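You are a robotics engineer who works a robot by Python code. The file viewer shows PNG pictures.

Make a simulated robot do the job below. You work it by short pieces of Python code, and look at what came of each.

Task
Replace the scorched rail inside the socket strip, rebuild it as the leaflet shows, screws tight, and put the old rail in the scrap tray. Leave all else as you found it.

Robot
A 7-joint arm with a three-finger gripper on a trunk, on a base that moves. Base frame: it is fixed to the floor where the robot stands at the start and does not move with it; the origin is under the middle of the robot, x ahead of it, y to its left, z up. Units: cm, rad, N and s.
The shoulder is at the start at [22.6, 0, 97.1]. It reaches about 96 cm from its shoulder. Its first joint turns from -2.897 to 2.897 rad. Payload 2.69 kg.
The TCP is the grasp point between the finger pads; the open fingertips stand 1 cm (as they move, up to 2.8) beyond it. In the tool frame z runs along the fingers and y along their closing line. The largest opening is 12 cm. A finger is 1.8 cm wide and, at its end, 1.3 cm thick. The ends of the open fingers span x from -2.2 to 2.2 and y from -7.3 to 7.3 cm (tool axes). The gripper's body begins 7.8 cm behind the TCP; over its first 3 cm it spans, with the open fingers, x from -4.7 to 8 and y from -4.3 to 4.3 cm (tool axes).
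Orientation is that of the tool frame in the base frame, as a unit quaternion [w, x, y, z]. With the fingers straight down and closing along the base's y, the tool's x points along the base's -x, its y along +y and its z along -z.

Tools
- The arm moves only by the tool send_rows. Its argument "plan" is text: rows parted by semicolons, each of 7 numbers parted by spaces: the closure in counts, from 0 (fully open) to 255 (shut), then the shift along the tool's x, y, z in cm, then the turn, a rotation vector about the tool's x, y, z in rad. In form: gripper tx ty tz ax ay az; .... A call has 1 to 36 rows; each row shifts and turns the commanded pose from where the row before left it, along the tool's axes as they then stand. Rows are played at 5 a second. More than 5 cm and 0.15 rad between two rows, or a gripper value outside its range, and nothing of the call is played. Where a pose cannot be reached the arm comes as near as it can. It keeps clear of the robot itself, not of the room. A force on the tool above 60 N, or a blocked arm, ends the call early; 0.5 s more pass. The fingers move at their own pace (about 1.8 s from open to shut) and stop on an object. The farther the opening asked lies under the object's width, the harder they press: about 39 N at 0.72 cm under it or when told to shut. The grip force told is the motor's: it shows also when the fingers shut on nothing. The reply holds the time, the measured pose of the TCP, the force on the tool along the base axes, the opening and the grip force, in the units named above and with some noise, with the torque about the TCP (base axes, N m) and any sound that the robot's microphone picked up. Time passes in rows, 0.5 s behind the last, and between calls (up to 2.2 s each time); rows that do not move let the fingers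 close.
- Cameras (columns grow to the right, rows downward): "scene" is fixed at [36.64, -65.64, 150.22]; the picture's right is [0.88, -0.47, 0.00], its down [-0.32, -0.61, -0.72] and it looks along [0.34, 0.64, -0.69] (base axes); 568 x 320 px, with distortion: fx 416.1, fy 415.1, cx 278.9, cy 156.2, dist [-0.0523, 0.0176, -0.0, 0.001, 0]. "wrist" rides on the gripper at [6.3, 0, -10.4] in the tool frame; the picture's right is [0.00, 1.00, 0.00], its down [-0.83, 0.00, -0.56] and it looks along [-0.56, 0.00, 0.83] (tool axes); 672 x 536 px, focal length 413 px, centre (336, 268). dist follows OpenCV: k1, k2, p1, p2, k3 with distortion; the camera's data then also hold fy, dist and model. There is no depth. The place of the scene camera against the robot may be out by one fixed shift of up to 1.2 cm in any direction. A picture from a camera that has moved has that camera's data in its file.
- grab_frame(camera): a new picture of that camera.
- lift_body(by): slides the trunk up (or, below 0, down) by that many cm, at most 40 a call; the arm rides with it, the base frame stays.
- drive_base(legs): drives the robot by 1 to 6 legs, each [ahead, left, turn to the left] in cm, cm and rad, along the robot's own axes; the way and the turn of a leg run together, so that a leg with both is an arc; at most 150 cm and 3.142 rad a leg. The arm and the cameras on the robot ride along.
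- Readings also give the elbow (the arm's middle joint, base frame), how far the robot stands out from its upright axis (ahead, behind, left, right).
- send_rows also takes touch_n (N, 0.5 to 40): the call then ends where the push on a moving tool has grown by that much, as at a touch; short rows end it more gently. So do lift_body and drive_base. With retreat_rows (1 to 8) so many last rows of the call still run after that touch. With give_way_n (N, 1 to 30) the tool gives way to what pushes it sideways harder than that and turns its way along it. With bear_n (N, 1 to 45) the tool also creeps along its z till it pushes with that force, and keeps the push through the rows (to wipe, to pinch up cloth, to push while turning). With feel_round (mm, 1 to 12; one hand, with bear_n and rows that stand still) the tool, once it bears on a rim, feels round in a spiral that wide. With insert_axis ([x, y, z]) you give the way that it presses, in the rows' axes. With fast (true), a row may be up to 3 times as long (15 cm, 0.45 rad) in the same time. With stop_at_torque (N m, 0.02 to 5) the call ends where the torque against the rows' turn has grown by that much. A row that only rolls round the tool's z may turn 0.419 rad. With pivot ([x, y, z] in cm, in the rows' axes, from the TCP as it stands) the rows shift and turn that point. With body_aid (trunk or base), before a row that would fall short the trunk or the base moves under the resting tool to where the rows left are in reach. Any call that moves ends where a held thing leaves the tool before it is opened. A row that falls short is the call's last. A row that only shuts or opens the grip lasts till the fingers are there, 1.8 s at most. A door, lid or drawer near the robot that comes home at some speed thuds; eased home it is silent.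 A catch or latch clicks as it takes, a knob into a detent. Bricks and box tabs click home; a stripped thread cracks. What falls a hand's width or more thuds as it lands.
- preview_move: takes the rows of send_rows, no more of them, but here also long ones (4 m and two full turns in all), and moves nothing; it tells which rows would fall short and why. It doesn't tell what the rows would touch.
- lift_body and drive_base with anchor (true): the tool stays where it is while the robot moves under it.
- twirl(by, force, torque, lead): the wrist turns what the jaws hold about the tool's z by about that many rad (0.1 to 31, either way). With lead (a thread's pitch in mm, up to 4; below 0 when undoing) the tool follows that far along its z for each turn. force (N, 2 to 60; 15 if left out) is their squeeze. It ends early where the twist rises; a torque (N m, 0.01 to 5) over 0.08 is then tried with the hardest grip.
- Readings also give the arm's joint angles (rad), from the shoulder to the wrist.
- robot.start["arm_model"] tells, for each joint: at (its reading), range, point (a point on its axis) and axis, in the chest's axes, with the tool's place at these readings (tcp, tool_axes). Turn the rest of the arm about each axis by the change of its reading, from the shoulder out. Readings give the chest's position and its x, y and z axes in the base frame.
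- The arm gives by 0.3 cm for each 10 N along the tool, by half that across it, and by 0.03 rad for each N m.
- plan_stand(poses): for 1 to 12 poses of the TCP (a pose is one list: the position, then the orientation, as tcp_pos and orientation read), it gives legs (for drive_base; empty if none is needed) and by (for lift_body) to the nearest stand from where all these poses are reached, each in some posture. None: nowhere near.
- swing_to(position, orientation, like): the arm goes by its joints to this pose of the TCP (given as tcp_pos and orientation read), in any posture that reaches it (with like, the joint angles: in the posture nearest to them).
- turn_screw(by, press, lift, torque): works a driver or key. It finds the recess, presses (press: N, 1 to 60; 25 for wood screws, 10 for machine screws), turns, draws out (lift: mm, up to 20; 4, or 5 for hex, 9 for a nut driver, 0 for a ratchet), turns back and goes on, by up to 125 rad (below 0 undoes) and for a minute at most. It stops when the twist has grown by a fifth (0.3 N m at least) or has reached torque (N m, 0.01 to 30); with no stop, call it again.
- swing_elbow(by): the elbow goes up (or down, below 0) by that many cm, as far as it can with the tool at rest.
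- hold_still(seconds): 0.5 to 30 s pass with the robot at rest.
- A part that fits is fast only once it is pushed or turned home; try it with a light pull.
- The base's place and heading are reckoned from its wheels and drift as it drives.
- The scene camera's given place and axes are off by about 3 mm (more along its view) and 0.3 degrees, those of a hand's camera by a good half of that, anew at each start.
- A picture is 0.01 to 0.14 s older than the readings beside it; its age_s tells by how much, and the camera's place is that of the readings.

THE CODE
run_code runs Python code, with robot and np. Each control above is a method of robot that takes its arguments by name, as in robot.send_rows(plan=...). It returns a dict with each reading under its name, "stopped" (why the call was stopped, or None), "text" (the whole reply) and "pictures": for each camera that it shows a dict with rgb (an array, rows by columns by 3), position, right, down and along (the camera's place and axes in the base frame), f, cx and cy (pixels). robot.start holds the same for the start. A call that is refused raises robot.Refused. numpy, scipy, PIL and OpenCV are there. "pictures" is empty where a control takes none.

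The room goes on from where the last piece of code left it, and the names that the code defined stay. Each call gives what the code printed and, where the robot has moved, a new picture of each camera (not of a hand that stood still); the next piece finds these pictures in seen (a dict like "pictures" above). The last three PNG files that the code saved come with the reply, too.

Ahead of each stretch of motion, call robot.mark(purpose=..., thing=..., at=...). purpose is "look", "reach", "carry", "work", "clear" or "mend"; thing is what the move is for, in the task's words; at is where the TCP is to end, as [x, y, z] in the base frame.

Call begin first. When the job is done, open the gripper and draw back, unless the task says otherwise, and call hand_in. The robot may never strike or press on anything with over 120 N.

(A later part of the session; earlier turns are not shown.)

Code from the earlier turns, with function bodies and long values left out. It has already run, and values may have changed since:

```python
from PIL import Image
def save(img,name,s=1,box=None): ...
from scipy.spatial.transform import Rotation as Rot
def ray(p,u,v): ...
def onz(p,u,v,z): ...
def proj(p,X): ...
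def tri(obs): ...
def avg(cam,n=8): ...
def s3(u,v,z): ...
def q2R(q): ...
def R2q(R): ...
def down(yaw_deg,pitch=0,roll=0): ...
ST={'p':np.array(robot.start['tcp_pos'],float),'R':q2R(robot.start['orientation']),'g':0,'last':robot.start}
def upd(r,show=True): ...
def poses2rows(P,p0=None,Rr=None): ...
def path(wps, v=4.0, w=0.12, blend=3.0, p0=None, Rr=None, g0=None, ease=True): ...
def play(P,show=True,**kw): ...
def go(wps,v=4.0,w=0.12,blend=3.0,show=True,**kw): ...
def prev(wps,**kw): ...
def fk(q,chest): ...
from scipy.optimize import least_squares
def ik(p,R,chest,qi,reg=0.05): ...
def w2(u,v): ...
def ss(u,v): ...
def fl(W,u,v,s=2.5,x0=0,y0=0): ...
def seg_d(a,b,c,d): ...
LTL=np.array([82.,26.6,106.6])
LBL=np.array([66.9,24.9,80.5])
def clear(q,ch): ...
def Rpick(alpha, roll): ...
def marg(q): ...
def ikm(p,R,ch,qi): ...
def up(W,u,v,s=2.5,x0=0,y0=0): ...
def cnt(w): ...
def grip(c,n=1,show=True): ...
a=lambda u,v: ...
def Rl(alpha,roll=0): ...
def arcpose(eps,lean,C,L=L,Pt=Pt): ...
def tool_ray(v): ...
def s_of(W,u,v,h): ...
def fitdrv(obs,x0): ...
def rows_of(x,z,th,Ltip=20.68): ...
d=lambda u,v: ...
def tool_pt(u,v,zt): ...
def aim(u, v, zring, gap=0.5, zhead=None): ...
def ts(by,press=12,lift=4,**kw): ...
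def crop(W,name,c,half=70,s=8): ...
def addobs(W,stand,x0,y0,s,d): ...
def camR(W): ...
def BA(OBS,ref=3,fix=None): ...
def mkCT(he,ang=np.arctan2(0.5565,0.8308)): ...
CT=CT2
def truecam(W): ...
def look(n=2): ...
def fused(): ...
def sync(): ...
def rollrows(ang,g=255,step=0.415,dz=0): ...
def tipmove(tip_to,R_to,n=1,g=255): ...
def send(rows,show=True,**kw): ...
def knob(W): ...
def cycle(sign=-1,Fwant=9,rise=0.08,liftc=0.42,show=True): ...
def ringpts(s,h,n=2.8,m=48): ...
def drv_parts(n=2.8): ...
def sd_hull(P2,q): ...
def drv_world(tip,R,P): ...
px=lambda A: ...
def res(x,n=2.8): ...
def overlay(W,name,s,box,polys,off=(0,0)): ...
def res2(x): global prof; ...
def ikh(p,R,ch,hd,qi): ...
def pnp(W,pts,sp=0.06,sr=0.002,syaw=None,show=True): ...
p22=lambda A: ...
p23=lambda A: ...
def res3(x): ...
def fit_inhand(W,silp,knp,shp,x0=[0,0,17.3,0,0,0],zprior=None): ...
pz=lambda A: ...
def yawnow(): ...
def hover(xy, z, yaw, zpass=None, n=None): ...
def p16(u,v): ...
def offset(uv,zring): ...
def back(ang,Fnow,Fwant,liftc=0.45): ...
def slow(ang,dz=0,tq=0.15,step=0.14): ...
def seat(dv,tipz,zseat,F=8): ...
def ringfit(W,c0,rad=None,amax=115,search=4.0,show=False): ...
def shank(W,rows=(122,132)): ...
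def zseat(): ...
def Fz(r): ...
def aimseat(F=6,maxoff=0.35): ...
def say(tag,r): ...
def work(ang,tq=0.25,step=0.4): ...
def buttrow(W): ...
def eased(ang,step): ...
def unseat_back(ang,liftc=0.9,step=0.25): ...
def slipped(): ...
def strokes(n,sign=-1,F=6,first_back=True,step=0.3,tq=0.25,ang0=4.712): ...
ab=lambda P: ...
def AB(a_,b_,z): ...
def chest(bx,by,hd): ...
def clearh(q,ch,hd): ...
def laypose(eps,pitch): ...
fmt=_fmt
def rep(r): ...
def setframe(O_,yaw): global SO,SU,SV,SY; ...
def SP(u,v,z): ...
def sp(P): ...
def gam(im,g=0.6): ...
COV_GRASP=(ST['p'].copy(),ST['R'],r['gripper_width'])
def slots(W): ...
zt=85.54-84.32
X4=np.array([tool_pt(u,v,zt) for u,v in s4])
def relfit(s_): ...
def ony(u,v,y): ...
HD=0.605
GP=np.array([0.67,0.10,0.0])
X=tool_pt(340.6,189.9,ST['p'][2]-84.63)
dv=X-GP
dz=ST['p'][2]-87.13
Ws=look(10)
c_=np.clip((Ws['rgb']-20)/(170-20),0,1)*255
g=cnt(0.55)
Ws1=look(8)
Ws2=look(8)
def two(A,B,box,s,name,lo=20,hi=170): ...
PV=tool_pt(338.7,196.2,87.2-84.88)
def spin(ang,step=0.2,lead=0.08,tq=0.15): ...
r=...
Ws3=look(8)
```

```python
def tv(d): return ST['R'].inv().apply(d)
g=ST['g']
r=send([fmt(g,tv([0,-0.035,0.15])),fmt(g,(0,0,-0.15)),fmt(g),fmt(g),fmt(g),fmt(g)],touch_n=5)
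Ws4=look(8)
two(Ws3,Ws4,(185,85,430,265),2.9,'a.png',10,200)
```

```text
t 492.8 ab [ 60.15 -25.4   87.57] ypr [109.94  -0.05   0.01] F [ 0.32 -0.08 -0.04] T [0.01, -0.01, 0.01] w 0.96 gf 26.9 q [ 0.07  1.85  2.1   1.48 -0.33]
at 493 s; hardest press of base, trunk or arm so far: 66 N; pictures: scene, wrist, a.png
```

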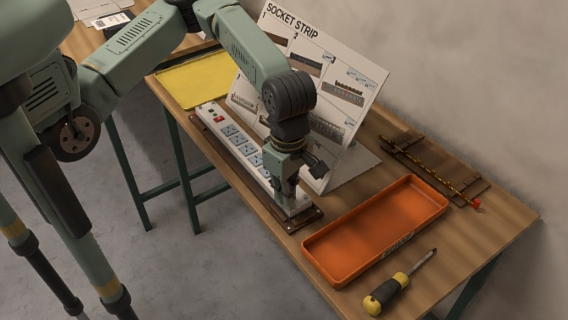

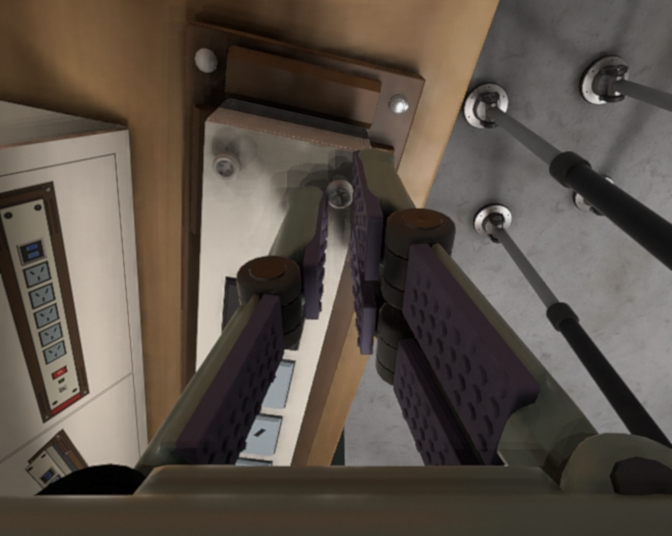

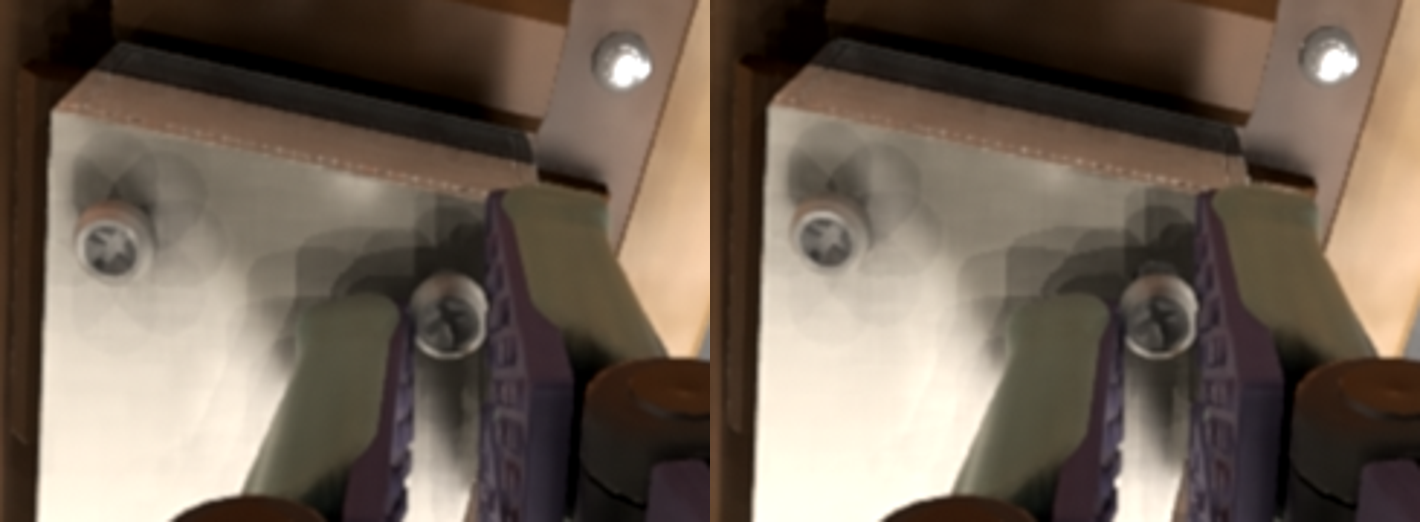

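```python
r=send([fmt(g,(0,0,0.2)),fmt(g,(0,0,0.15)),fmt(g,(0,0,0.1)),fmt(g),fmt(g),fmt(g)],touch_n=4)
r=send([fmt(g,(0,0,-0.15)),fmt(g),fmt(g),fmt(g),fmt(g)],touch_n=4)
```

```text
t 494.2 ab [ 60.14 -25.43  87.2 ] ypr [109.89   0.02   0.06] F [-0.02  0.18  1.32] T [-0.02, -0.03, 0.03] w 0.96 gf 27.3 q [ 0.07  1.84  2.1   1.48 -0.33] 
t 495.4 ab [ 60.13 -25.43  87.26] ypr [109.96   0.     0.04] F [-0.16 -0.06  0.03] T [0.01, 0.02, -0.02] w 0.96 gf 27.3 q [ 0.07  1.84  2.1   1.48 -0.33]
at 495 s; hardest press of base, trunk or arm so far: 66 N; pictures: scene, wrist
```

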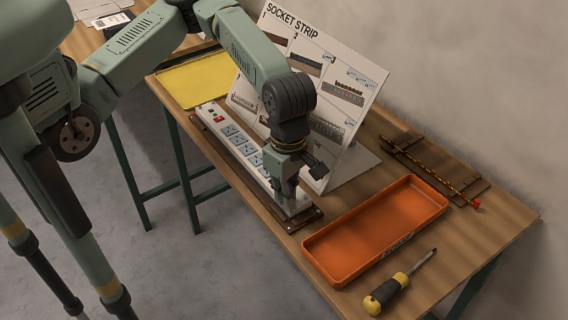

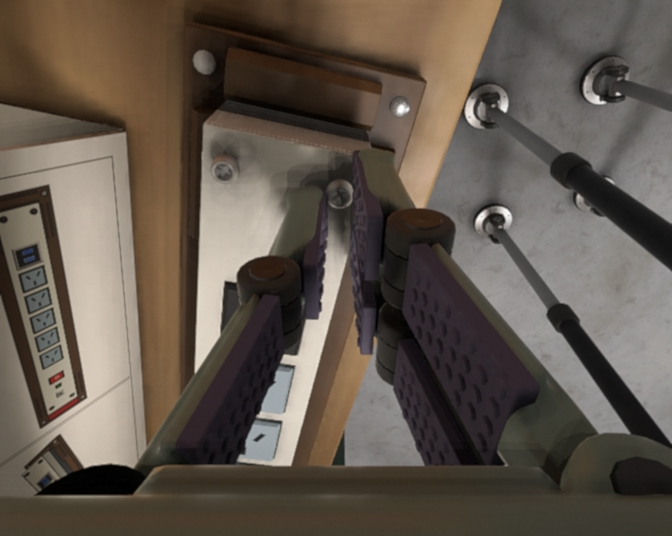

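```python
LNp=SP(-1.8,19.9,84.63); GP=np.array([0.72,0.09,0.0])
Rg=down(30); pg=np.r_[LNp[:2],88.5]-Rg.apply(GP)
q=np.array(ST['last']['joint angles']); CH=np.array(ST['last']['chest position'])
for k in np.linspace(0,1,9):
    q,e=ikh(ST['p']+(pg-ST['p'])*k,down(110-80*k),CH,HD,q); print(np.round(q,2),e,np.round(clearh(q,CH,HD),1))
p0=ST['p'].copy()
wps=[(np.r_[p0[:2],89.3],None,cnt(2.2)),(np.r_[(p0+(pg-p0)*0.95)[:2],89.3],Rg,cnt(2.4)),(pg,Rg,cnt(2.4))]
prev(wps,v=4.5,w=0.14,blend=1.5)
```

```text
[ 0.07  1.85  1.52  2.1   1.31  1.48 -0.33] 0.0 [24.6 23.2 15.2]
[-0.08  1.82  1.47  2.19  1.31  1.5  -0.11] 0.0 [25.2 23.8 16.2]
[-0.23  1.79  1.43  2.26  1.32  1.54  0.14] 0.0 [27.3 24.7 18.5]
[-0.39  1.75  1.4   2.32  1.32  1.57  0.41] 0.0 [30.4 24.7 21.6]
[-0.54  1.71  1.37  2.35  1.33  1.62  0.69] 0.0 [34.1 24.7 24.2]
[-0.68  1.66  1.34  2.36  1.34  1.66  1.  ] 0.0 [37.9 24.7 23.2]
[-0.82  1.63  1.32  2.35  1.35  1.71  1.32] 0.0 [41.2 24.7 19.8]
[-0.94  1.63  1.33  2.32  1.36  1.71  1.65] 0.0 [44.3 24.7 17.3]
[-1.05  1.64  1.33  2.27  1.37  1.71  1.98] 0.0 [46.4 23.7 15.9]
13 rows
every row is in reach
at 495 s; hardest press of base, trunk or arm so far: 66 N; pictures: scene, wrist
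```

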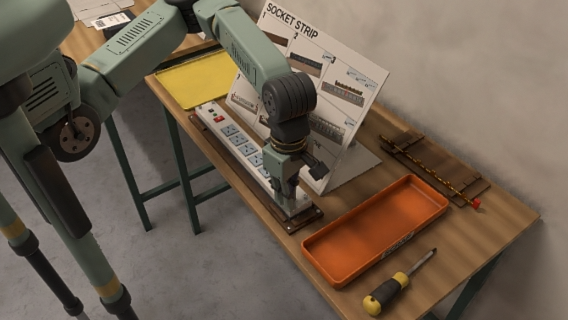

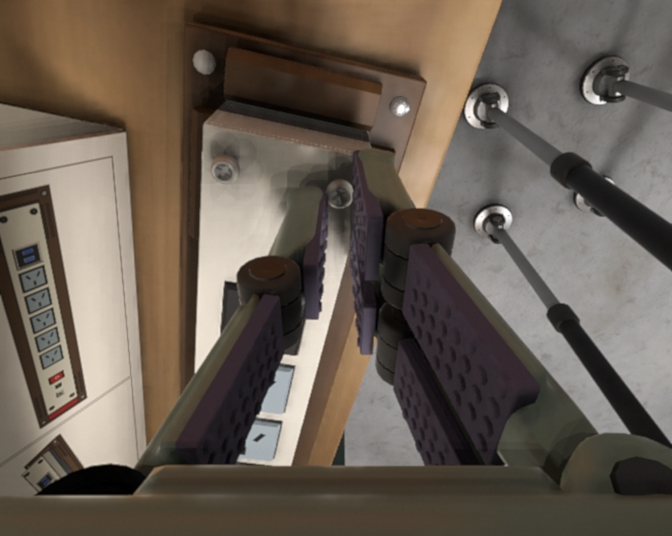

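```python
robot.mark(purpose='mend',thing='near left screw',at=list(map(float,pg)))
send([fmt(cnt(2.0))],show=False); ST['g']=cnt(2.0)
r=go(wps,v=4.5,w=0.14,blend=1.5,show=False); sync(); rep(r)
Ws=look(10)
c_=np.clip((Ws['rgb']-20)/(190-20),0,1)*255
save(c_,'a.png',8,(285,135,400,255))
print(proj(Ws,np.r_[LNp[:2],84.88]))
```

```text
t 499.4 ab [60.85 13.63 88.68] ypr [29.59 -0.36  0.1 ] F [0.4 0.3 0.2] T [0.03, 0.0, 0.0] w 2.36 gf 0.1 q [-1.05  1.67  2.27  1.68  2.  ] 
[345.31 173.11]
at 499 s; hardest press of base, trunk or arm so far: 66 N; pictures: scene, wrist, a.png
```

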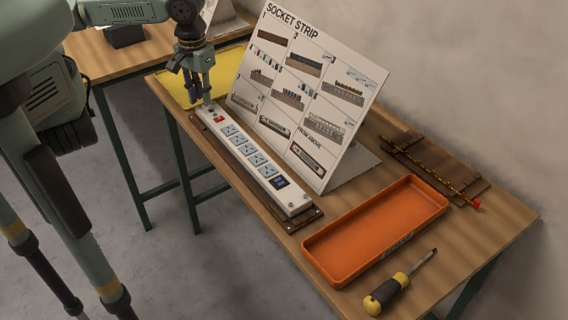

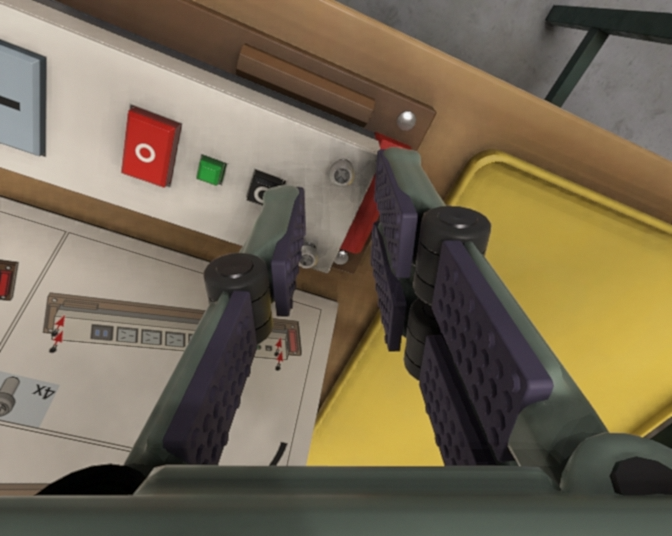

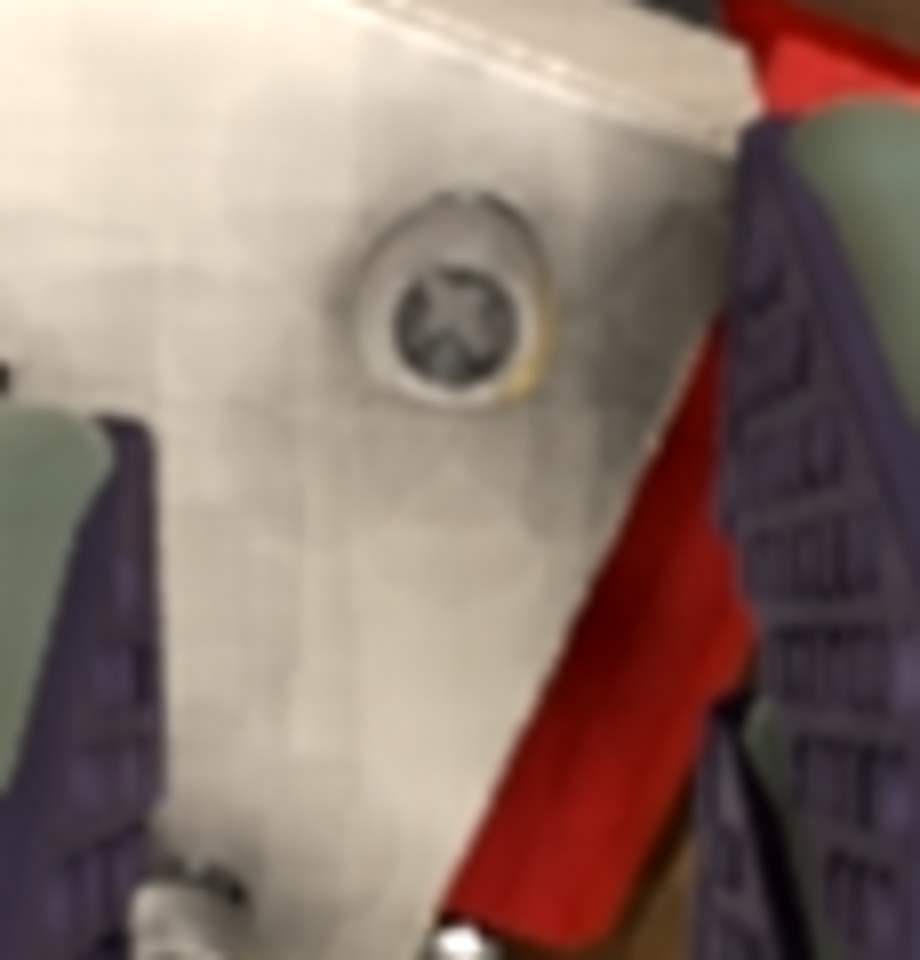

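```python
X=tool_pt(341.5,175.4,ST['p'][2]-84.9); Xw=ST['p']+ST['R'].apply(X); print(X,sp(Xw))
Rg=down(29.6); pg=np.r_[Xw[:2],87.2]-Rg.apply(GP); g=cnt(1.9)
r=send(poses2rows([(pg+[0,0,1.0],Rg,g),(pg+[0,0,0.4],Rg,g),(pg,Rg,g),(pg,Rg,g),(pg,Rg,g)]),touch_n=4); ST['g']=g
Ws=look(10)
c_=np.clip((Ws['rgb']-20)/(190-20),0,1)*255
save(c_,'a.png',8,(285,145,400,265))
print(proj(CT,np.array([GP[0],GP[1],ST['p'][2]-84.9])))
```

```text
[0.92 0.18 3.78] [-1.74 19.88 84.89]
t 500.6 ab [60.66 13.59 87.24] ypr [29.54  0.09 -0.19] F [ 0.24 -0.22 -0.17] T [0.02, 0.01, 0.02] w 1.87 gf 0.1 q [-1.06  1.65  2.28  1.66  2.  ] 
[339.33 196.97]
at 501 s; hardest press of base, trunk or arm so far: 66 N; pictures: scene, wrist, a.png
```

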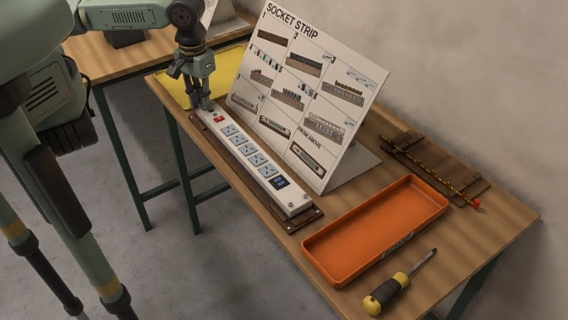

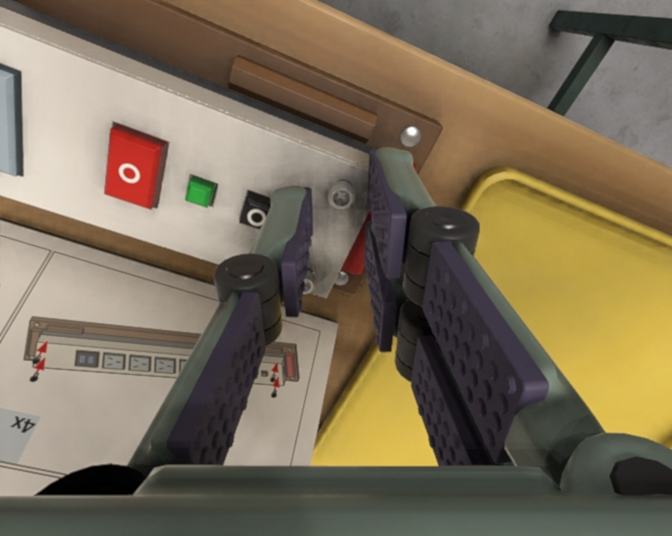

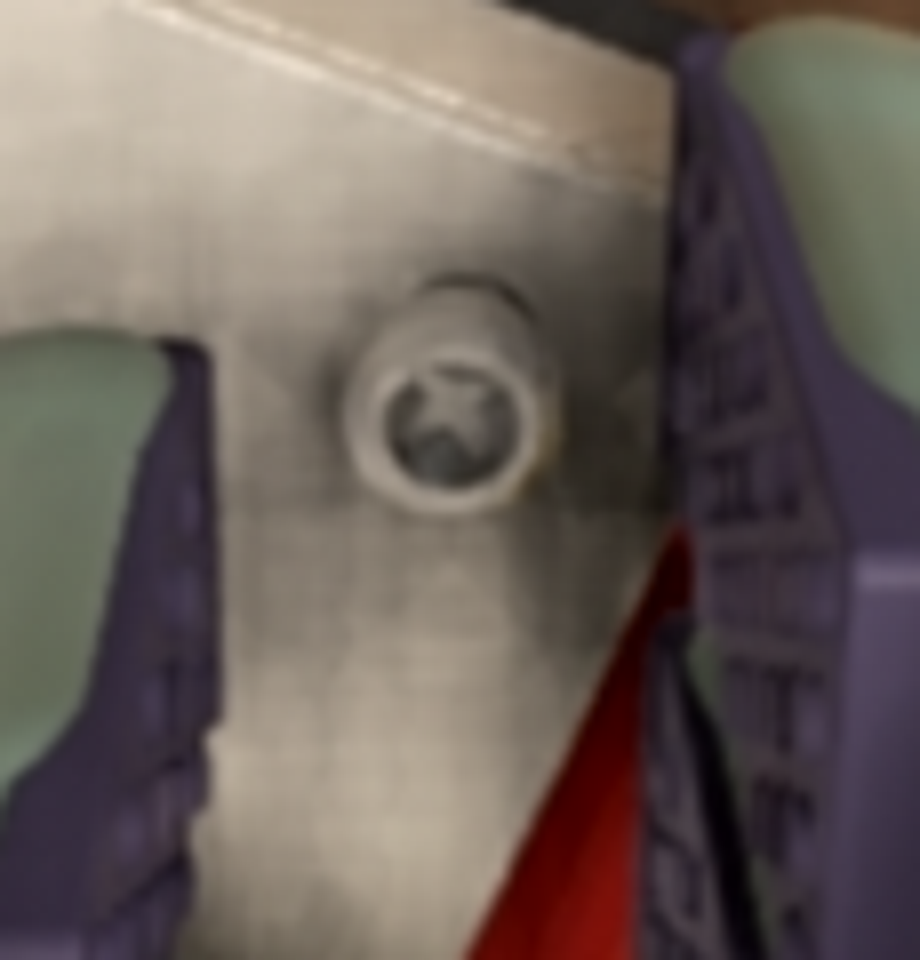

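```python
g=cnt(0.55); ST['g']=g
r=send([fmt(cnt(1.9),(0.0,0.07,0.0)),fmt(g),fmt(g,(0,0,-0.12)),fmt(g),fmt(g),fmt(g),fmt(g)])
Ws1=look(6)
PV=tool_pt(339.0,197.5,2.35); print(PV)
if r['gripper_width']>0.85:
    for i in range(2):
        if r['stopped'] or r['mean force'][2]>-0.7: break
        r=spin(-1.4)
Ws2=look(6)
two(Ws1,Ws2,(285,130,400,265),6,'a.png')
```

```text
t 502.3 ab [60.64 13.76 87.26] ypr [29.57  0.22 -0.16] F [ 0.87 -1.44 -0.91] T [0.0, -0.01, 0.05] w 0.91 gf 27.8 q [-1.06  1.65  2.28  1.66  2.  ] 
[0.7  0.08 2.35]
t 504.4 ab [59.78 14.13 87.28] ypr [110.03   0.04   0.43] F [-1.22 -2.59 -0.23] T [-0.03, 0.03, -0.03] w 0.91 gf 27.0 q [-1.11  1.78  2.29  1.54  0.64]
at 504 s; hardest press of base, trunk or arm so far: 66 N; pictures: scene, wrist, a.png
```

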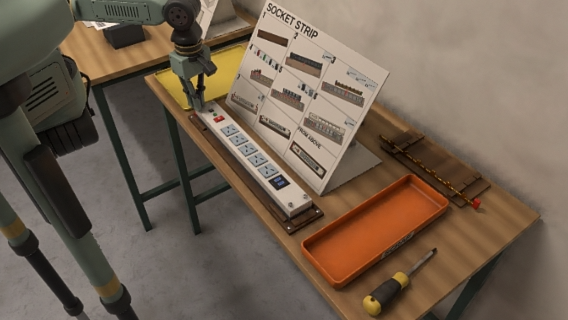

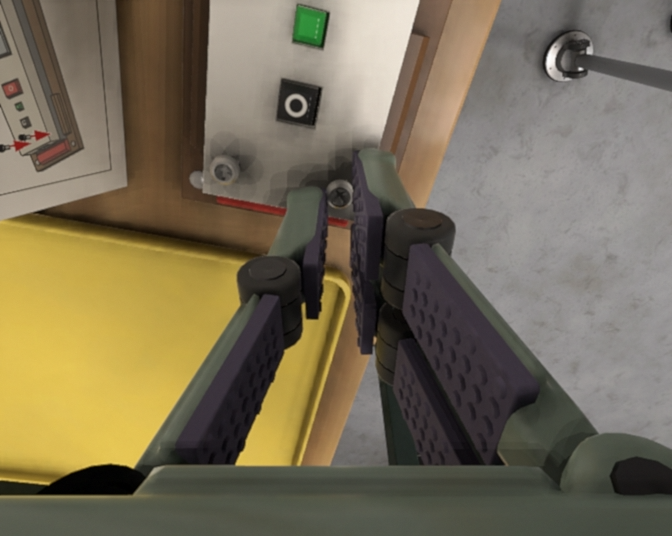

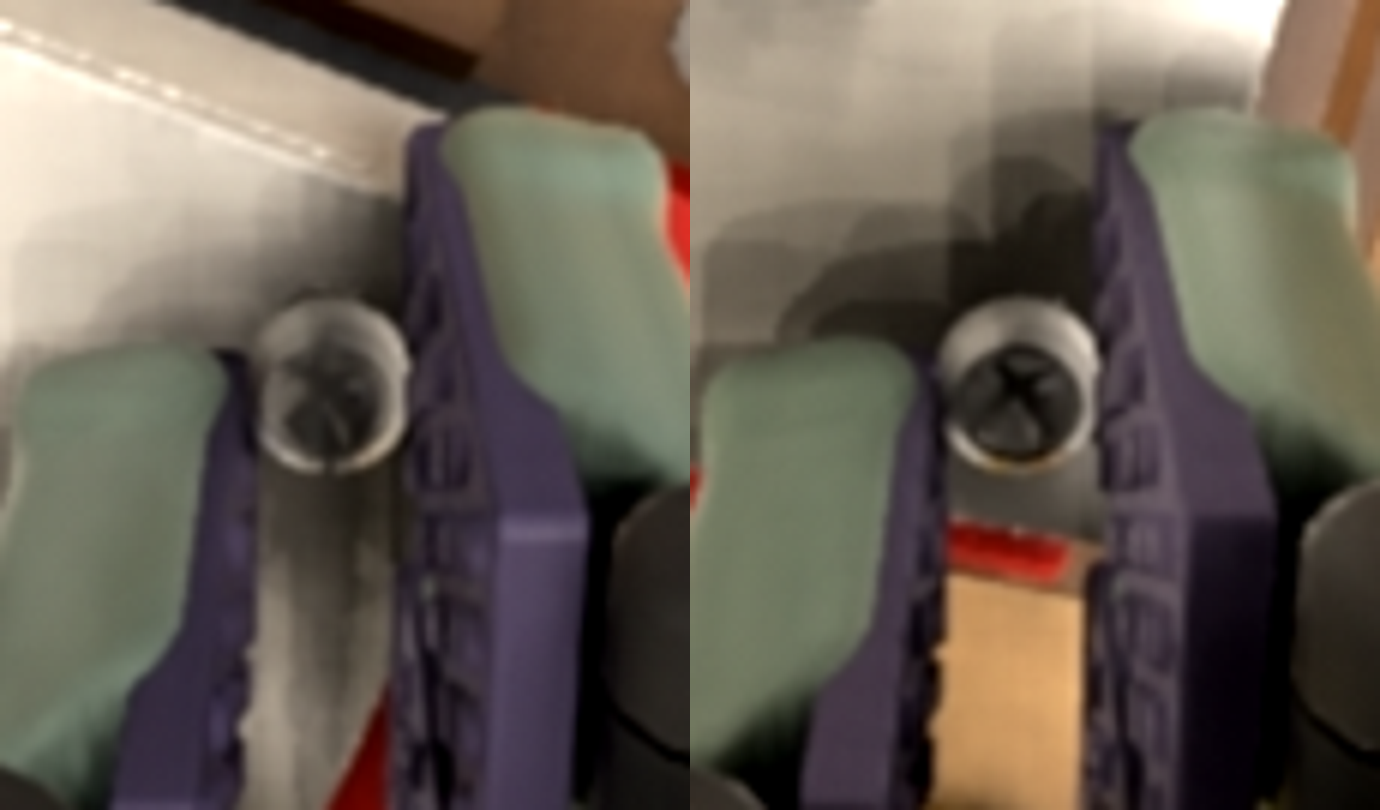

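```python
r=send([fmt(g,tv([-0.025,-0.05,0.15])),fmt(g,(0,0,-0.15)),fmt(g),fmt(g),fmt(g),fmt(g)],touch_n=5)
Ws4=look(8)
two(Ws2,Ws4,(185,85,430,265),2.9,'a.png',10,220)
```

```text
t 505.8 ab [59.8  14.21 87.56] ypr [109.91  -0.01   0.41] F [ 0.17 -0.09 -0.1 ] T [0.01, -0.01, -0.01] w 0.91 gf 27.3 q [-1.11  1.78  2.29  1.54  0.64]
at 506 s; hardest press of base, trunk or arm so far: 66 N; pictures: scene, wrist, a.png
```

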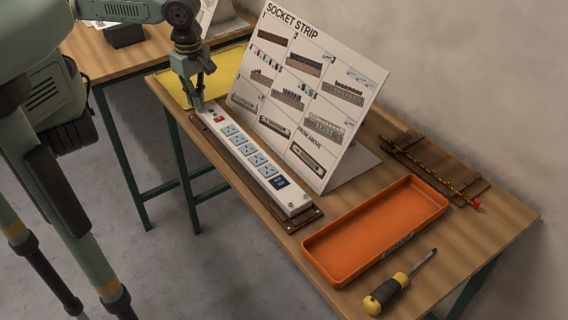

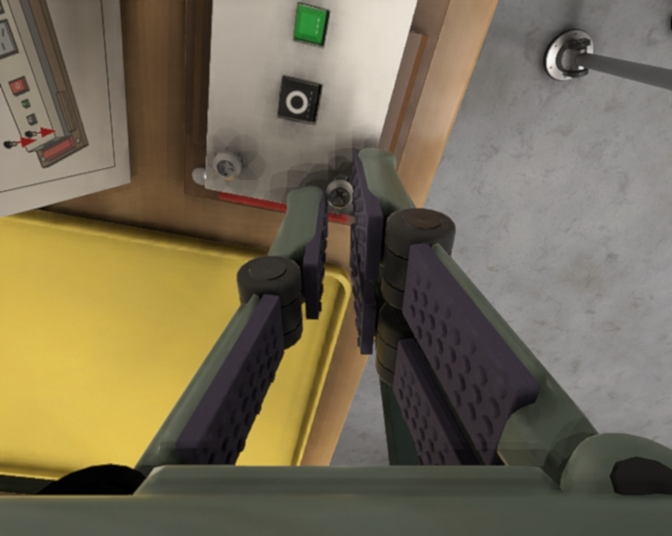

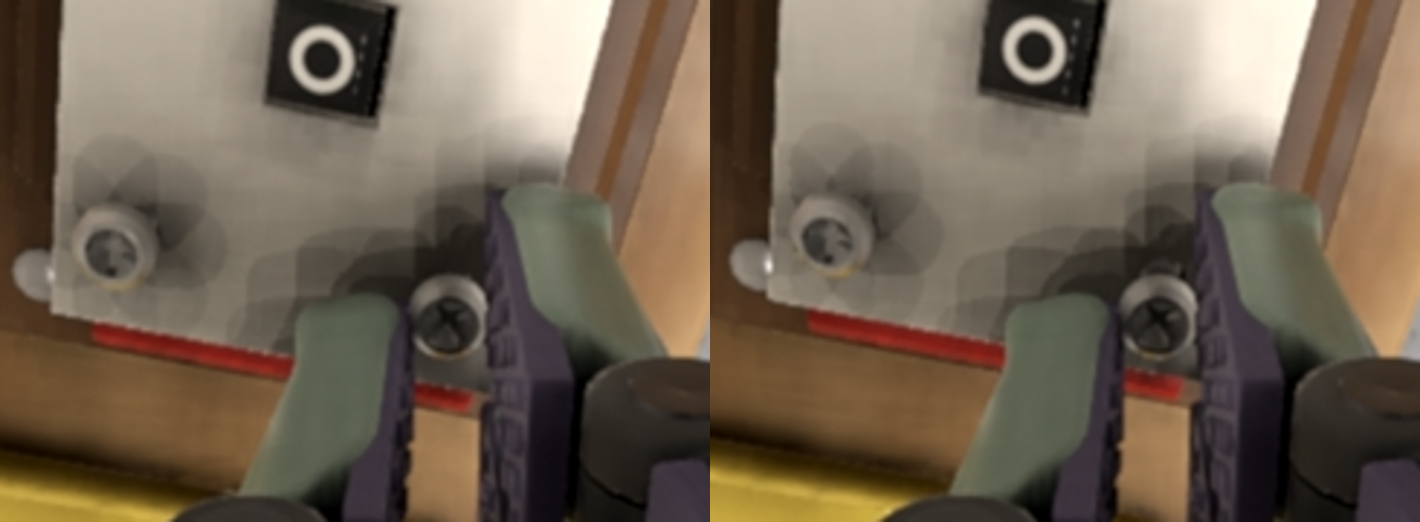

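```python
r=send([fmt(g,(0,0,0.2)),fmt(g,(0,0,0.15)),fmt(cnt(2.0))],show=False); ST['g']=cnt(2.0)
pg=COV_GRASP[0].copy(); Rg=down(98.03)
robot.mark(purpose='reach',thing='cover',at=list(map(float,pg)))
p0=ST['p'].copy()
r=go([(np.r_[p0[:2],89.2],None,cnt(2.6)),(np.r_[(p0+(pg-p0)*0.8)[:2],89.0],Rg,cnt(7.0)),(np.r_[pg[:2],88.0],Rg,cnt(7.0)),(np.r_[pg[:2],86.6],Rg,cnt(7.0))],v=3.2,w=0.14,blend=1.2,show=False); sync(); rep(r)
W_=look(4); s_=slots(W_); print(len(s_))
def hand_vs_ref(W_,s_,dz):
    # pose of the sockets in the tool frame, against the reference grasp picture Wc4
    pr=proj(CT,X4+[0,0,dz]); idx=[np.argmin(np.linalg.norm(s_-q,axis=1)) for q in pr]; obs=s_[idx]; ok=np.linalg.norm(obs-pr,axis=1)<16
    def f(x): return (proj(CT,Rot.from_rotvec(x[3:]).apply(X4[ok]-[0,0,zt])+[0,0,zt]+x[:3])-obs[ok]).ravel()
    s=least_squares(f,[0,0,dz,0,0,0]); print(ok.sum(),np.round(s.x[:3],3),np.round(np.degrees(s.x[3:]),2),'rms %.2f'%np.sqrt(np.mean(s.fun**2))); return s.x
x_=hand_vs_ref(W_,s_,ST['p'][2]-85.54)
```

```text
t 508.9 ab [61.98 -6.51 86.53] ypr [97.97 -0.02  0.12] F [ 0.2 -0.4 -0.2] T [0.02, -0.04, -0.01] w 7.02 gf 0.0 q [-0.52  1.87  2.31  1.43  0.26] 
12
12 [-0.16 -0.08  0.94] [-0.43  0.05 -0.04] rms 0.05
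at 509 s; hardest press of base, trunk or arm so far: 66 N; pictures: scene, wrist
```

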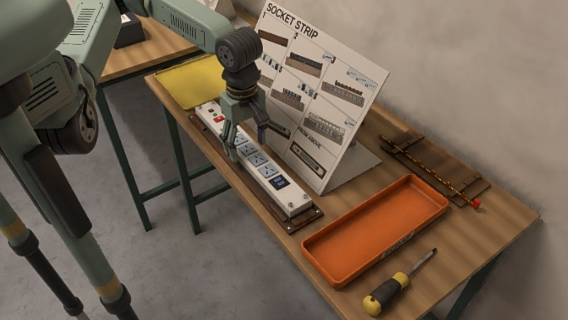

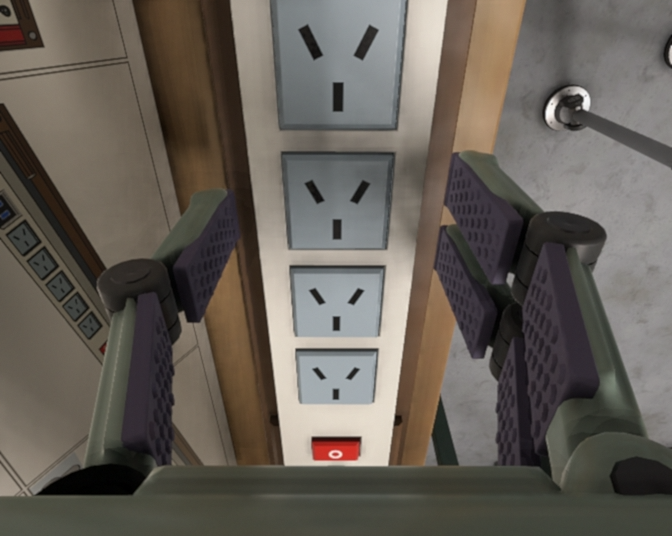

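```python
g=cnt(5.15)
r=send([fmt(cnt(6.6),(-0.14,-0.07,0.6)),fmt(cnt(6.2),(0,0,0.38)),fmt(g),fmt(g),fmt(g)]); ST['g']=g
Wc8=look(6); x_=hand_vs_ref(Wc8,slots(Wc8),0)
COV_GRASP=(ST['p'].copy(),ST['R'],r['gripper_width'])
robot.mark(purpose='carry',thing='cover',at=list(map(float,AB(73.5,37,84.3))))
r=send([fmt(g,(0,0,-0.2)),fmt(g,(0,0,-0.3)),fmt(g,(0,0,-0.3)),fmt(g,(0,0,-0.3)),fmt(g),fmt(g),fmt(g)],touch_n=4)
Wc9=look(6); Sc9=avg('scene',12)
save(Wc9['rgb'],'w.png',1.5)
save(gam(Sc9['rgb']),'s.png',6,(170,85,340,240))
```

```text
t 510.6 ab [62.02 -6.3  85.48] ypr [97.99 -0.03  0.14] F [-0.33  0.1   0.06] T [0.02, 0.01, 0.0] w 5.59 gf 22.8 q [-0.52  1.86  2.31  1.42  0.26] 
12 [ 0.04  0.04 -0.06] [-0.35 -0.02 -0.05] rms 0.05
t 512.2 ab [62.06 -6.29 86.55] ypr [98.05  0.04  0.08] F [-0.18  0.14 -0.82] T [-0.03, 0.01, -0.02] w 5.59 gf 22.6 q [-0.53  1.87  2.31  1.43  0.27]
at 512 s; hardest press of base, trunk or arm so far: 66 N; pictures: scene, wrist, w.png, s.png
```

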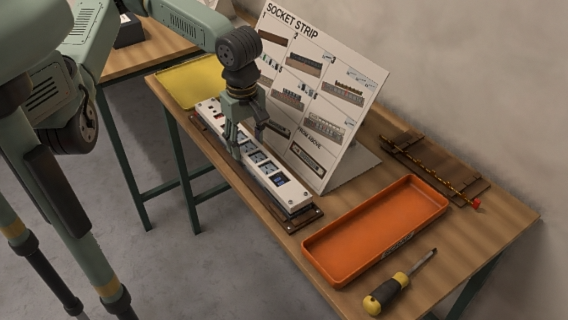

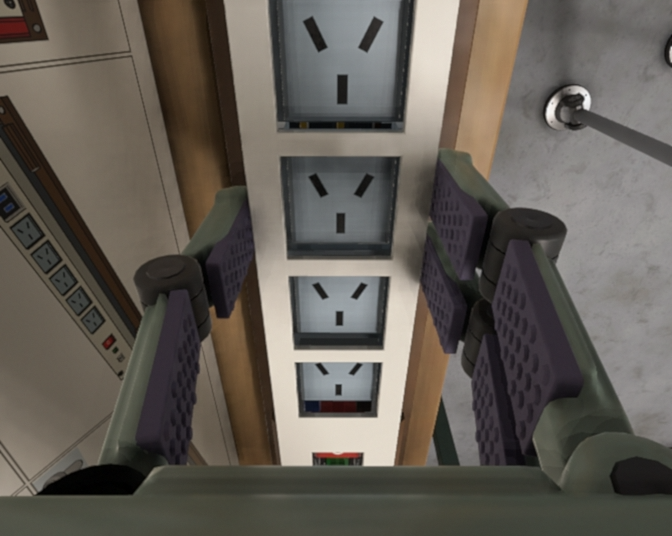

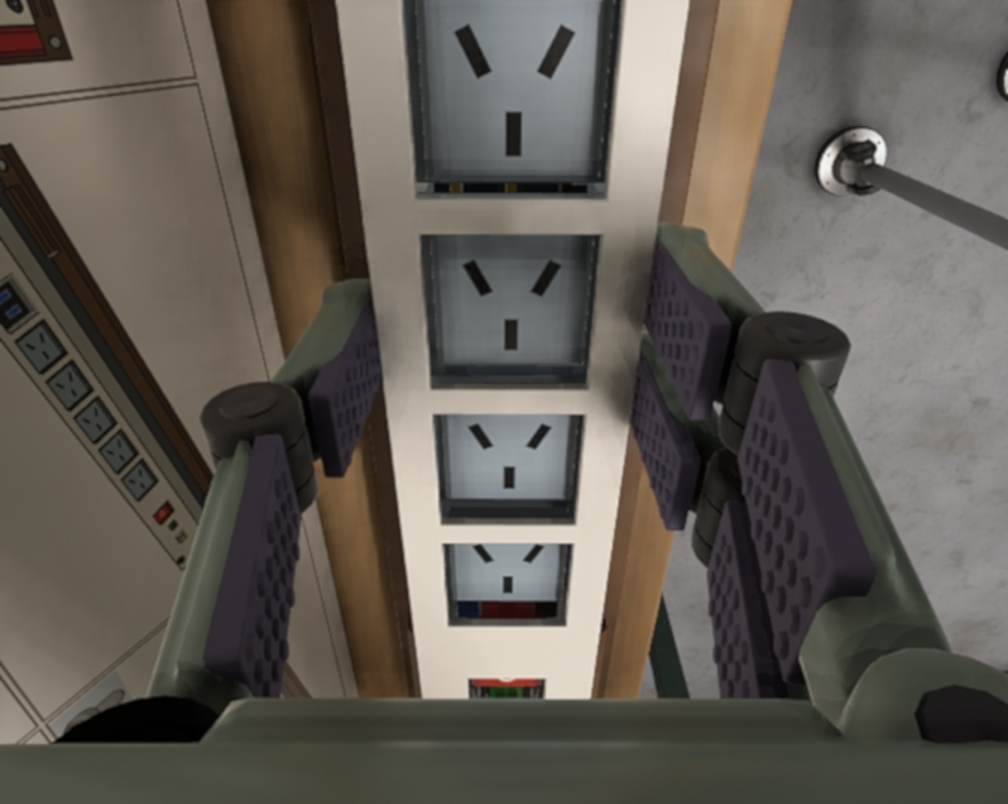

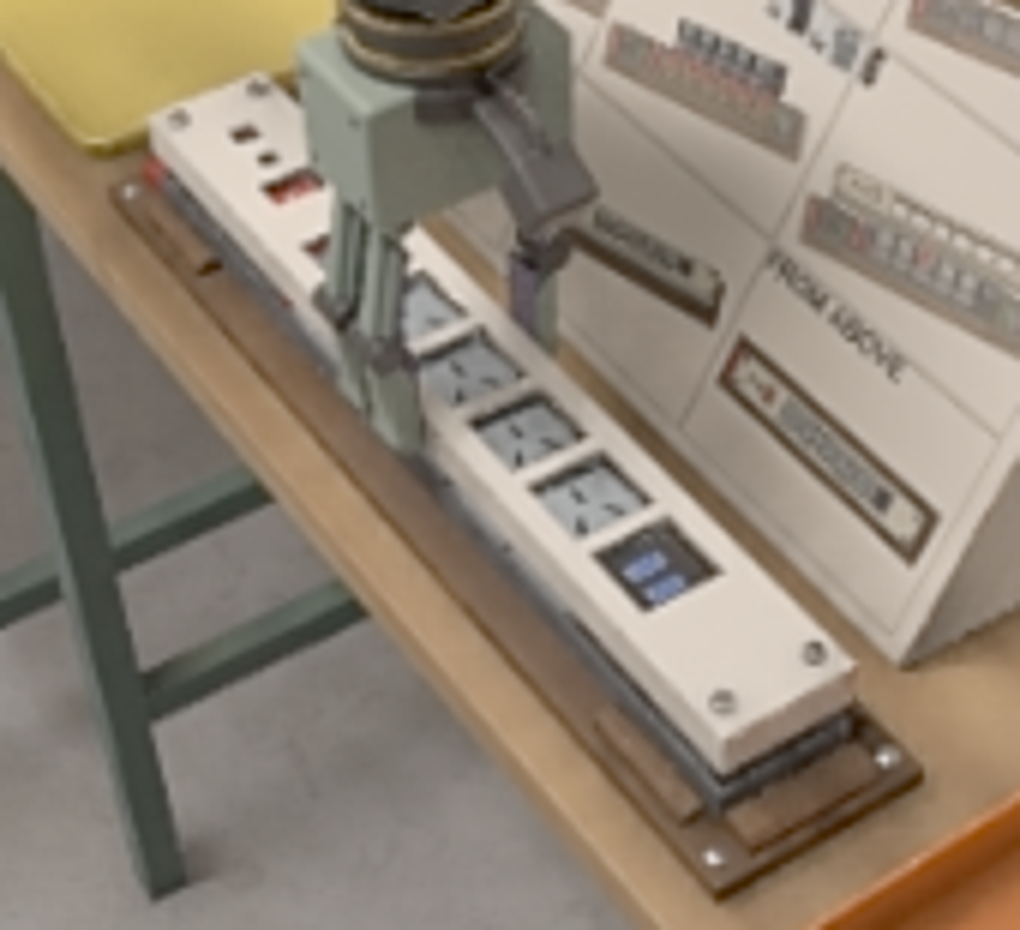

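```python
p0=ST['p'].copy(); zc=89.8
wps=[(np.r_[p0[:2],zc],None,None),(AB(62.0,9,zc),down(98),None),(AB(66.5,28,zc-0.5),down(55),None),(AB(73.5,37.2,87.3),down(7.3),None),(AB(73.5,37.2,85.6),down(7.3),None)]
P_=path(wps,v=3.0,w=0.10,blend=2.0); print(len(P_))
q=np.array(ST['last']['joint angles']); CH=np.array(ST['last']['chest position'])
for pp,RR,_ in P_:
    q,e=ikh(pp,RR,CH,HD,q)
    cs=[pp+RR.apply([x_,y_,2.2]) for x_ in (-20.9,20.9) for y_ in (-2.8,2.8)]
    dl=min(seg_d(cs[i],cs[i+2],A_,B_) for i in (0,1) for A_,B_ in ((LTL,LBL),))
    print(np.round(ab(pp),1),np.round(q,2),e,np.round(clearh(q,CH,HD),1),'cover-leaflet %.1f'%dl,'bmax %.1f'%max(ab(c_)[1] for c_ in cs))
S=avg('scene',8)
for uv in [(100,80),(190,52),(250,25),(130,45),(210,25)]: print(uv,ab(onz(S,uv[0],uv[1],80)),ab(onz(S,uv[0],uv[1],74)))
```

```text
24
[62.1 -6.3 88. ] [-0.53  1.86  1.44  2.29  1.26  1.47  0.27] 0.0 [36.6 23.1 22.5] cover-leaflet 7.1 bmax 14.6
[62.1 -5.  89.8] [-0.57  1.86  1.39  2.29  1.23  1.51  0.31] 0.0 [37.9 23.5 22.5] cover-leaflet 7.8 bmax 15.9
[62.  -2.1 89.8] [-0.66  1.85  1.38  2.3   1.24  1.53  0.38] 0.0 [40.2 23.5 22.6] cover-leaflet 7.8 bmax 18.9
[62.   0.9 89.8] [-0.75  1.83  1.37  2.3   1.25  1.55  0.46] 0.0 [42.2 23.6 21.4] cover-leaflet 7.8 bmax 21.9
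[62.   3.9 89.8] [-0.83  1.81  1.36  2.29  1.26  1.56  0.54] 0.0 [43.8 23.6 19.4] cover-leaflet 7.8 bmax 24.8
[62.   6.9 89.8] [-0.9   1.79  1.36  2.28  1.27  1.58  0.63] 0.0 [45.2 23.6 17.7] cover-leaflet 7.8 bmax 27.8
[62.2  9.7 89.8] [-0.96  1.77  1.36  2.25  1.28  1.6   0.74] 0.0 [46.  23.5 16.2] cover-leaflet 7.4 bmax 30.7
[62.8 12.3 89.7] [-0.99  1.75  1.37  2.21  1.3   1.63  0.92] 0.0 [46.4 22.6 14.9] cover-leaflet 6.5 bmax 33.4
[63.4 14.8 89.6] [-1.02  1.73  1.37  2.17  1.33  1.65  1.09] 0.0 [46.7 21.8 13.9] cover-leaflet 6.0 bmax 35.8
[64.  17.3 89.6] [-1.04  1.71  1.37  2.12  1.35  1.66  1.27] 0.0 [46.9 21.3 13.3] cover-leaflet 5.9 bmax 38.1
[64.6 19.9 89.5] [-1.06  1.7   1.38  2.06  1.37  1.68  1.44] 0.0 [47.  21.  13.3] cover-leaflet 6.1 bmax 40.1
[65.2 22.4 89.4] [-1.07  1.69  1.38  2.    1.39  1.69  1.61] 0.0 [47.1 21.1 13.7] cover-leaflet 6.7 bmax 41.9
[65.8 24.9 89.4] [-1.08  1.68  1.39  1.94  1.41  1.7   1.78] 0.0 [47.1 21.5 14.6] cover-leaflet 7.7 bmax 43.6
[66.4 27.3 89.3] [-1.08  1.67  1.4   1.87  1.42  1.71  1.95] 0.0 [47.  22.1 15.8] cover-leaflet 9.0 bmax 44.9
[67.1 28.8 89.1] [-1.07  1.67  1.4   1.82  1.44  1.71  2.09] 0.0 [46.8 22.3 16.4] cover-leaflet 9.9 bmax 45.2
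[68.  30.  88.9] [-1.05  1.66  1.41  1.77  1.45  1.71  2.23] 0.0 [46.5 22.3 16.8] cover-leaflet 10.6 bmax 44.9
[68.8 31.1 88.6] [-1.03  1.66  1.42  1.72  1.46  1.71  2.36] 0.0 [46.1 22.4 17.3] cover-leaflet 11.5 bmax 44.5
[69.7 32.2 88.4] [-1.01  1.65  1.43  1.67  1.47  1.71  2.49] 0.0 [45.7 22.5 17.8] cover-leaflet 12.6 bmax 43.9
[70.5 33.3 88.2] [-0.99  1.65  1.43  1.61  1.49  1.71  2.63] 0.0 [45.2 22.8 18.5] cover-leaflet 13.7 bmax 43.2
[71.3 34.4 87.9] [-0.97  1.64  1.43  1.56  1.5   1.71  2.76] 0.0 [44.7 23.1 19.3] cover-leaflet 14.9 bmax 42.4
[72.2 35.5 87.7] [-0.94  1.63  1.43  1.5   1.52  1.72  2.9 ] 0.0 [44.1 23.5 20.1] cover-leaflet 16.2 bmax 41.5
[73.  36.6 87.4] [-0.92  1.6   1.4   1.46  1.57  1.74  3.  ] 0.65 [43.2 23.6 20.5] cover-leaflet 17.5 bmax 40.6
[73.5 37.2 86.6] [-0.92  1.61  1.44  1.49  1.57  1.7   3.  ] 2.29 [43.4 22.6 19.9] cover-leaflet 18.2 bmax 40.0
[73.5 37.2 85.6] [-0.93  1.61  1.46  1.49  1.57  1.67  3.  ] 2.26 [43.4 22.4 19.9] cover-leaflet 18.2 bmax 40.0
(100, 80) [45.09 49.36 80.  ] [46.55 59.54 74.  ]
(190, 52) [75.17 48.32 80.  ] [79.21 58.41 74.  ]
(250, 25) [101.95  53.24  80.  ] [108.27  63.75  74.  ]
(130, 45) [60.48 64.91 80.  ] [63.26 76.42 74.  ]
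(210, 25) [89.99 61.86 80.  ] [95.29 73.11 74.  ]
at 512 s; hardest press of base, trunk or arm so far: 66 N; pictures: none, as the robot has not moved
```

```python
for a_,b_,yw in [(73.5,37.2,7.3),(72,37,7.3),(72,36.8,11),(72,36.3,15)]:
    wps=[(np.r_[p0[:2],zc],None,None),(AB(62.0,10,zc),down(98),None),(AB(66,28,zc-0.5),down(57),None),(AB(a_,b_,87.3),down(yw),None),(AB(a_,b_,84.2),down(yw),None)]
    prev(wps,v=3.0,w=0.10,blend=2.0)
print([j['range'] for j in robot.start['arm_model']['joints']] if 'joints' in robot.start['arm_model'] else robot.start['arm_model'])
q=np.array(ST['last']['joint angles'])
for a_ in (62,68,74,80,85):
    for yw in (98,60,20,8):
        q,e=ikh(AB(a_,26,85),down(yw),CH,HD,q)
    print(a_,np.round(q,2),e,np.round(clearh(q,CH,HD),1))
```

```text
25 rows
would fall short: row 23, 24 (row 23: joint 7 at its end (1 is at the shoulder); short by 0.8 cm and 0.07 rad; another posture of the arm reaches the last pose; with body_aid the robot looks for a place from which the rows are in reach)
25 rows
would fall short: row 23, 24 (row 23: joint 7 at its end (1 is at the shoulder); short by 0.6 cm and 0.052 rad; another posture of the arm reaches the last pose; with body_aid the robot looks for a place from which the rows are in reach)
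25 rows
every row is in reach
24 rows
every row is in reach
{'at': [-1.77709, 1.79088, 1.06081, 2.26072, 1.06535, 1.80153, 2.54068], 'range': [[-2.86234, 2.86234], [-1.15192, 2.16421], [-2.56563, 2.56563], [0.03491, 2.56563], [-2.86234, 2.86234], [-2.00713, 2.00713], [-3.00197, 3.00197]], 'point': [[10.0, 0.0, 10.0], [10.0, 0.0, 0.0], [7.84, 10.32, 2.36], [5.9, 34.65, 9.54], [16.57, 31.07, 13.84], [36.22, 17.59, 19.43], [36.22, 17.6, 12.43]], 'axis': [[0.0, 0.0, -1.0], [0.9788, 0.2048, 0.0], [-0.1999, 0.9552, 0.2183], [0.4388, 0.2865, -0.8517], [0.8029, -0.5506, 0.2284], [0.5655, 0.8247, 0.0002], [-0.0001, 0.0004, -1.0]], 'slides': [False, False, False, False, False, False, False], 'tcp': [36.22, 17.6, -4.11], 'tool_axes': [[-1.0, 0.0001, 0.0001], [0.0001, 1.0, 0.0004], [-0.0001, 0.0004, -1.0]]}
62 [-1.19  1.56  1.42  2.05  1.51  1.71  2.74] 0.0 [47.7 22.9 16.1]
68 [-1.02  1.56  1.43  1.87  1.54  1.71  2.76] 0.0 [45.  18.4 12.4]
74 [-0.86  1.57  1.43  1.68  1.56  1.71  2.8 ] 0.0 [41.4 14.3 10.2]
80 [-0.7   1.59  1.45  1.44  1.57  1.69  2.86] 0.0 [37.  11.2 10. ]
85 [-0.55  1.61  1.47  1.21  1.57  1.67  2.95] 0.0 [32.6 10.2 10. ]
at 512 s; hardest press of base, trunk or arm so far: 66 N; pictures: scene, wrist
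```

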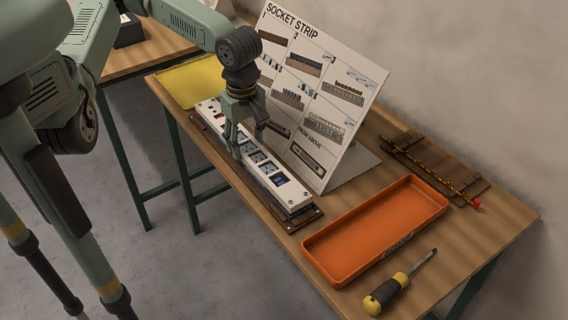

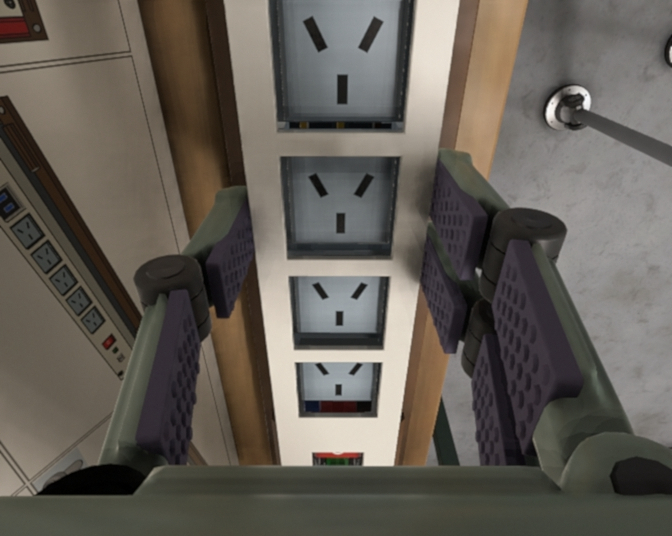

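```python
COVP=AB(72.3,36.0,84.2); COVY=13.0
robot.mark(purpose='carry',thing='cover',at=list(map(float,COVP)))
wps=[(np.r_[p0[:2],zc],down(98),None),(AB(61.8,11,zc),down(98),None),(AB(65.5,28,zc-0.5),down(57),None),(np.r_[COVP[:2],87.3],down(COVY),None),(np.r_[COVP[:2],85.5],down(COVY),None)]
r=go(wps,v=3.0,w=0.10,blend=2.0,show=False); sync(); rep(r)
Wy0=look(6); Sy0=avg('scene',16)
save(Wy0['rgb'],'w.png',1.5)
save(gam(Sy0['rgb'],0.7),'s.png',6,(140,50,340,240))
```

```text
t 517.4 ab [72.34 35.97 85.57] ypr [12.96 -0.2  -0.13] F [ 0.6 -0.2 -0.2] T [0.0, 0.0, -0.01] w 5.59 gf 22.8 q [-0.94  1.62  1.49  1.67  2.97]
at 517 s; hardest press of base, trunk or arm so far: 66 N; pictures: scene, wrist, w.png, s.png
```

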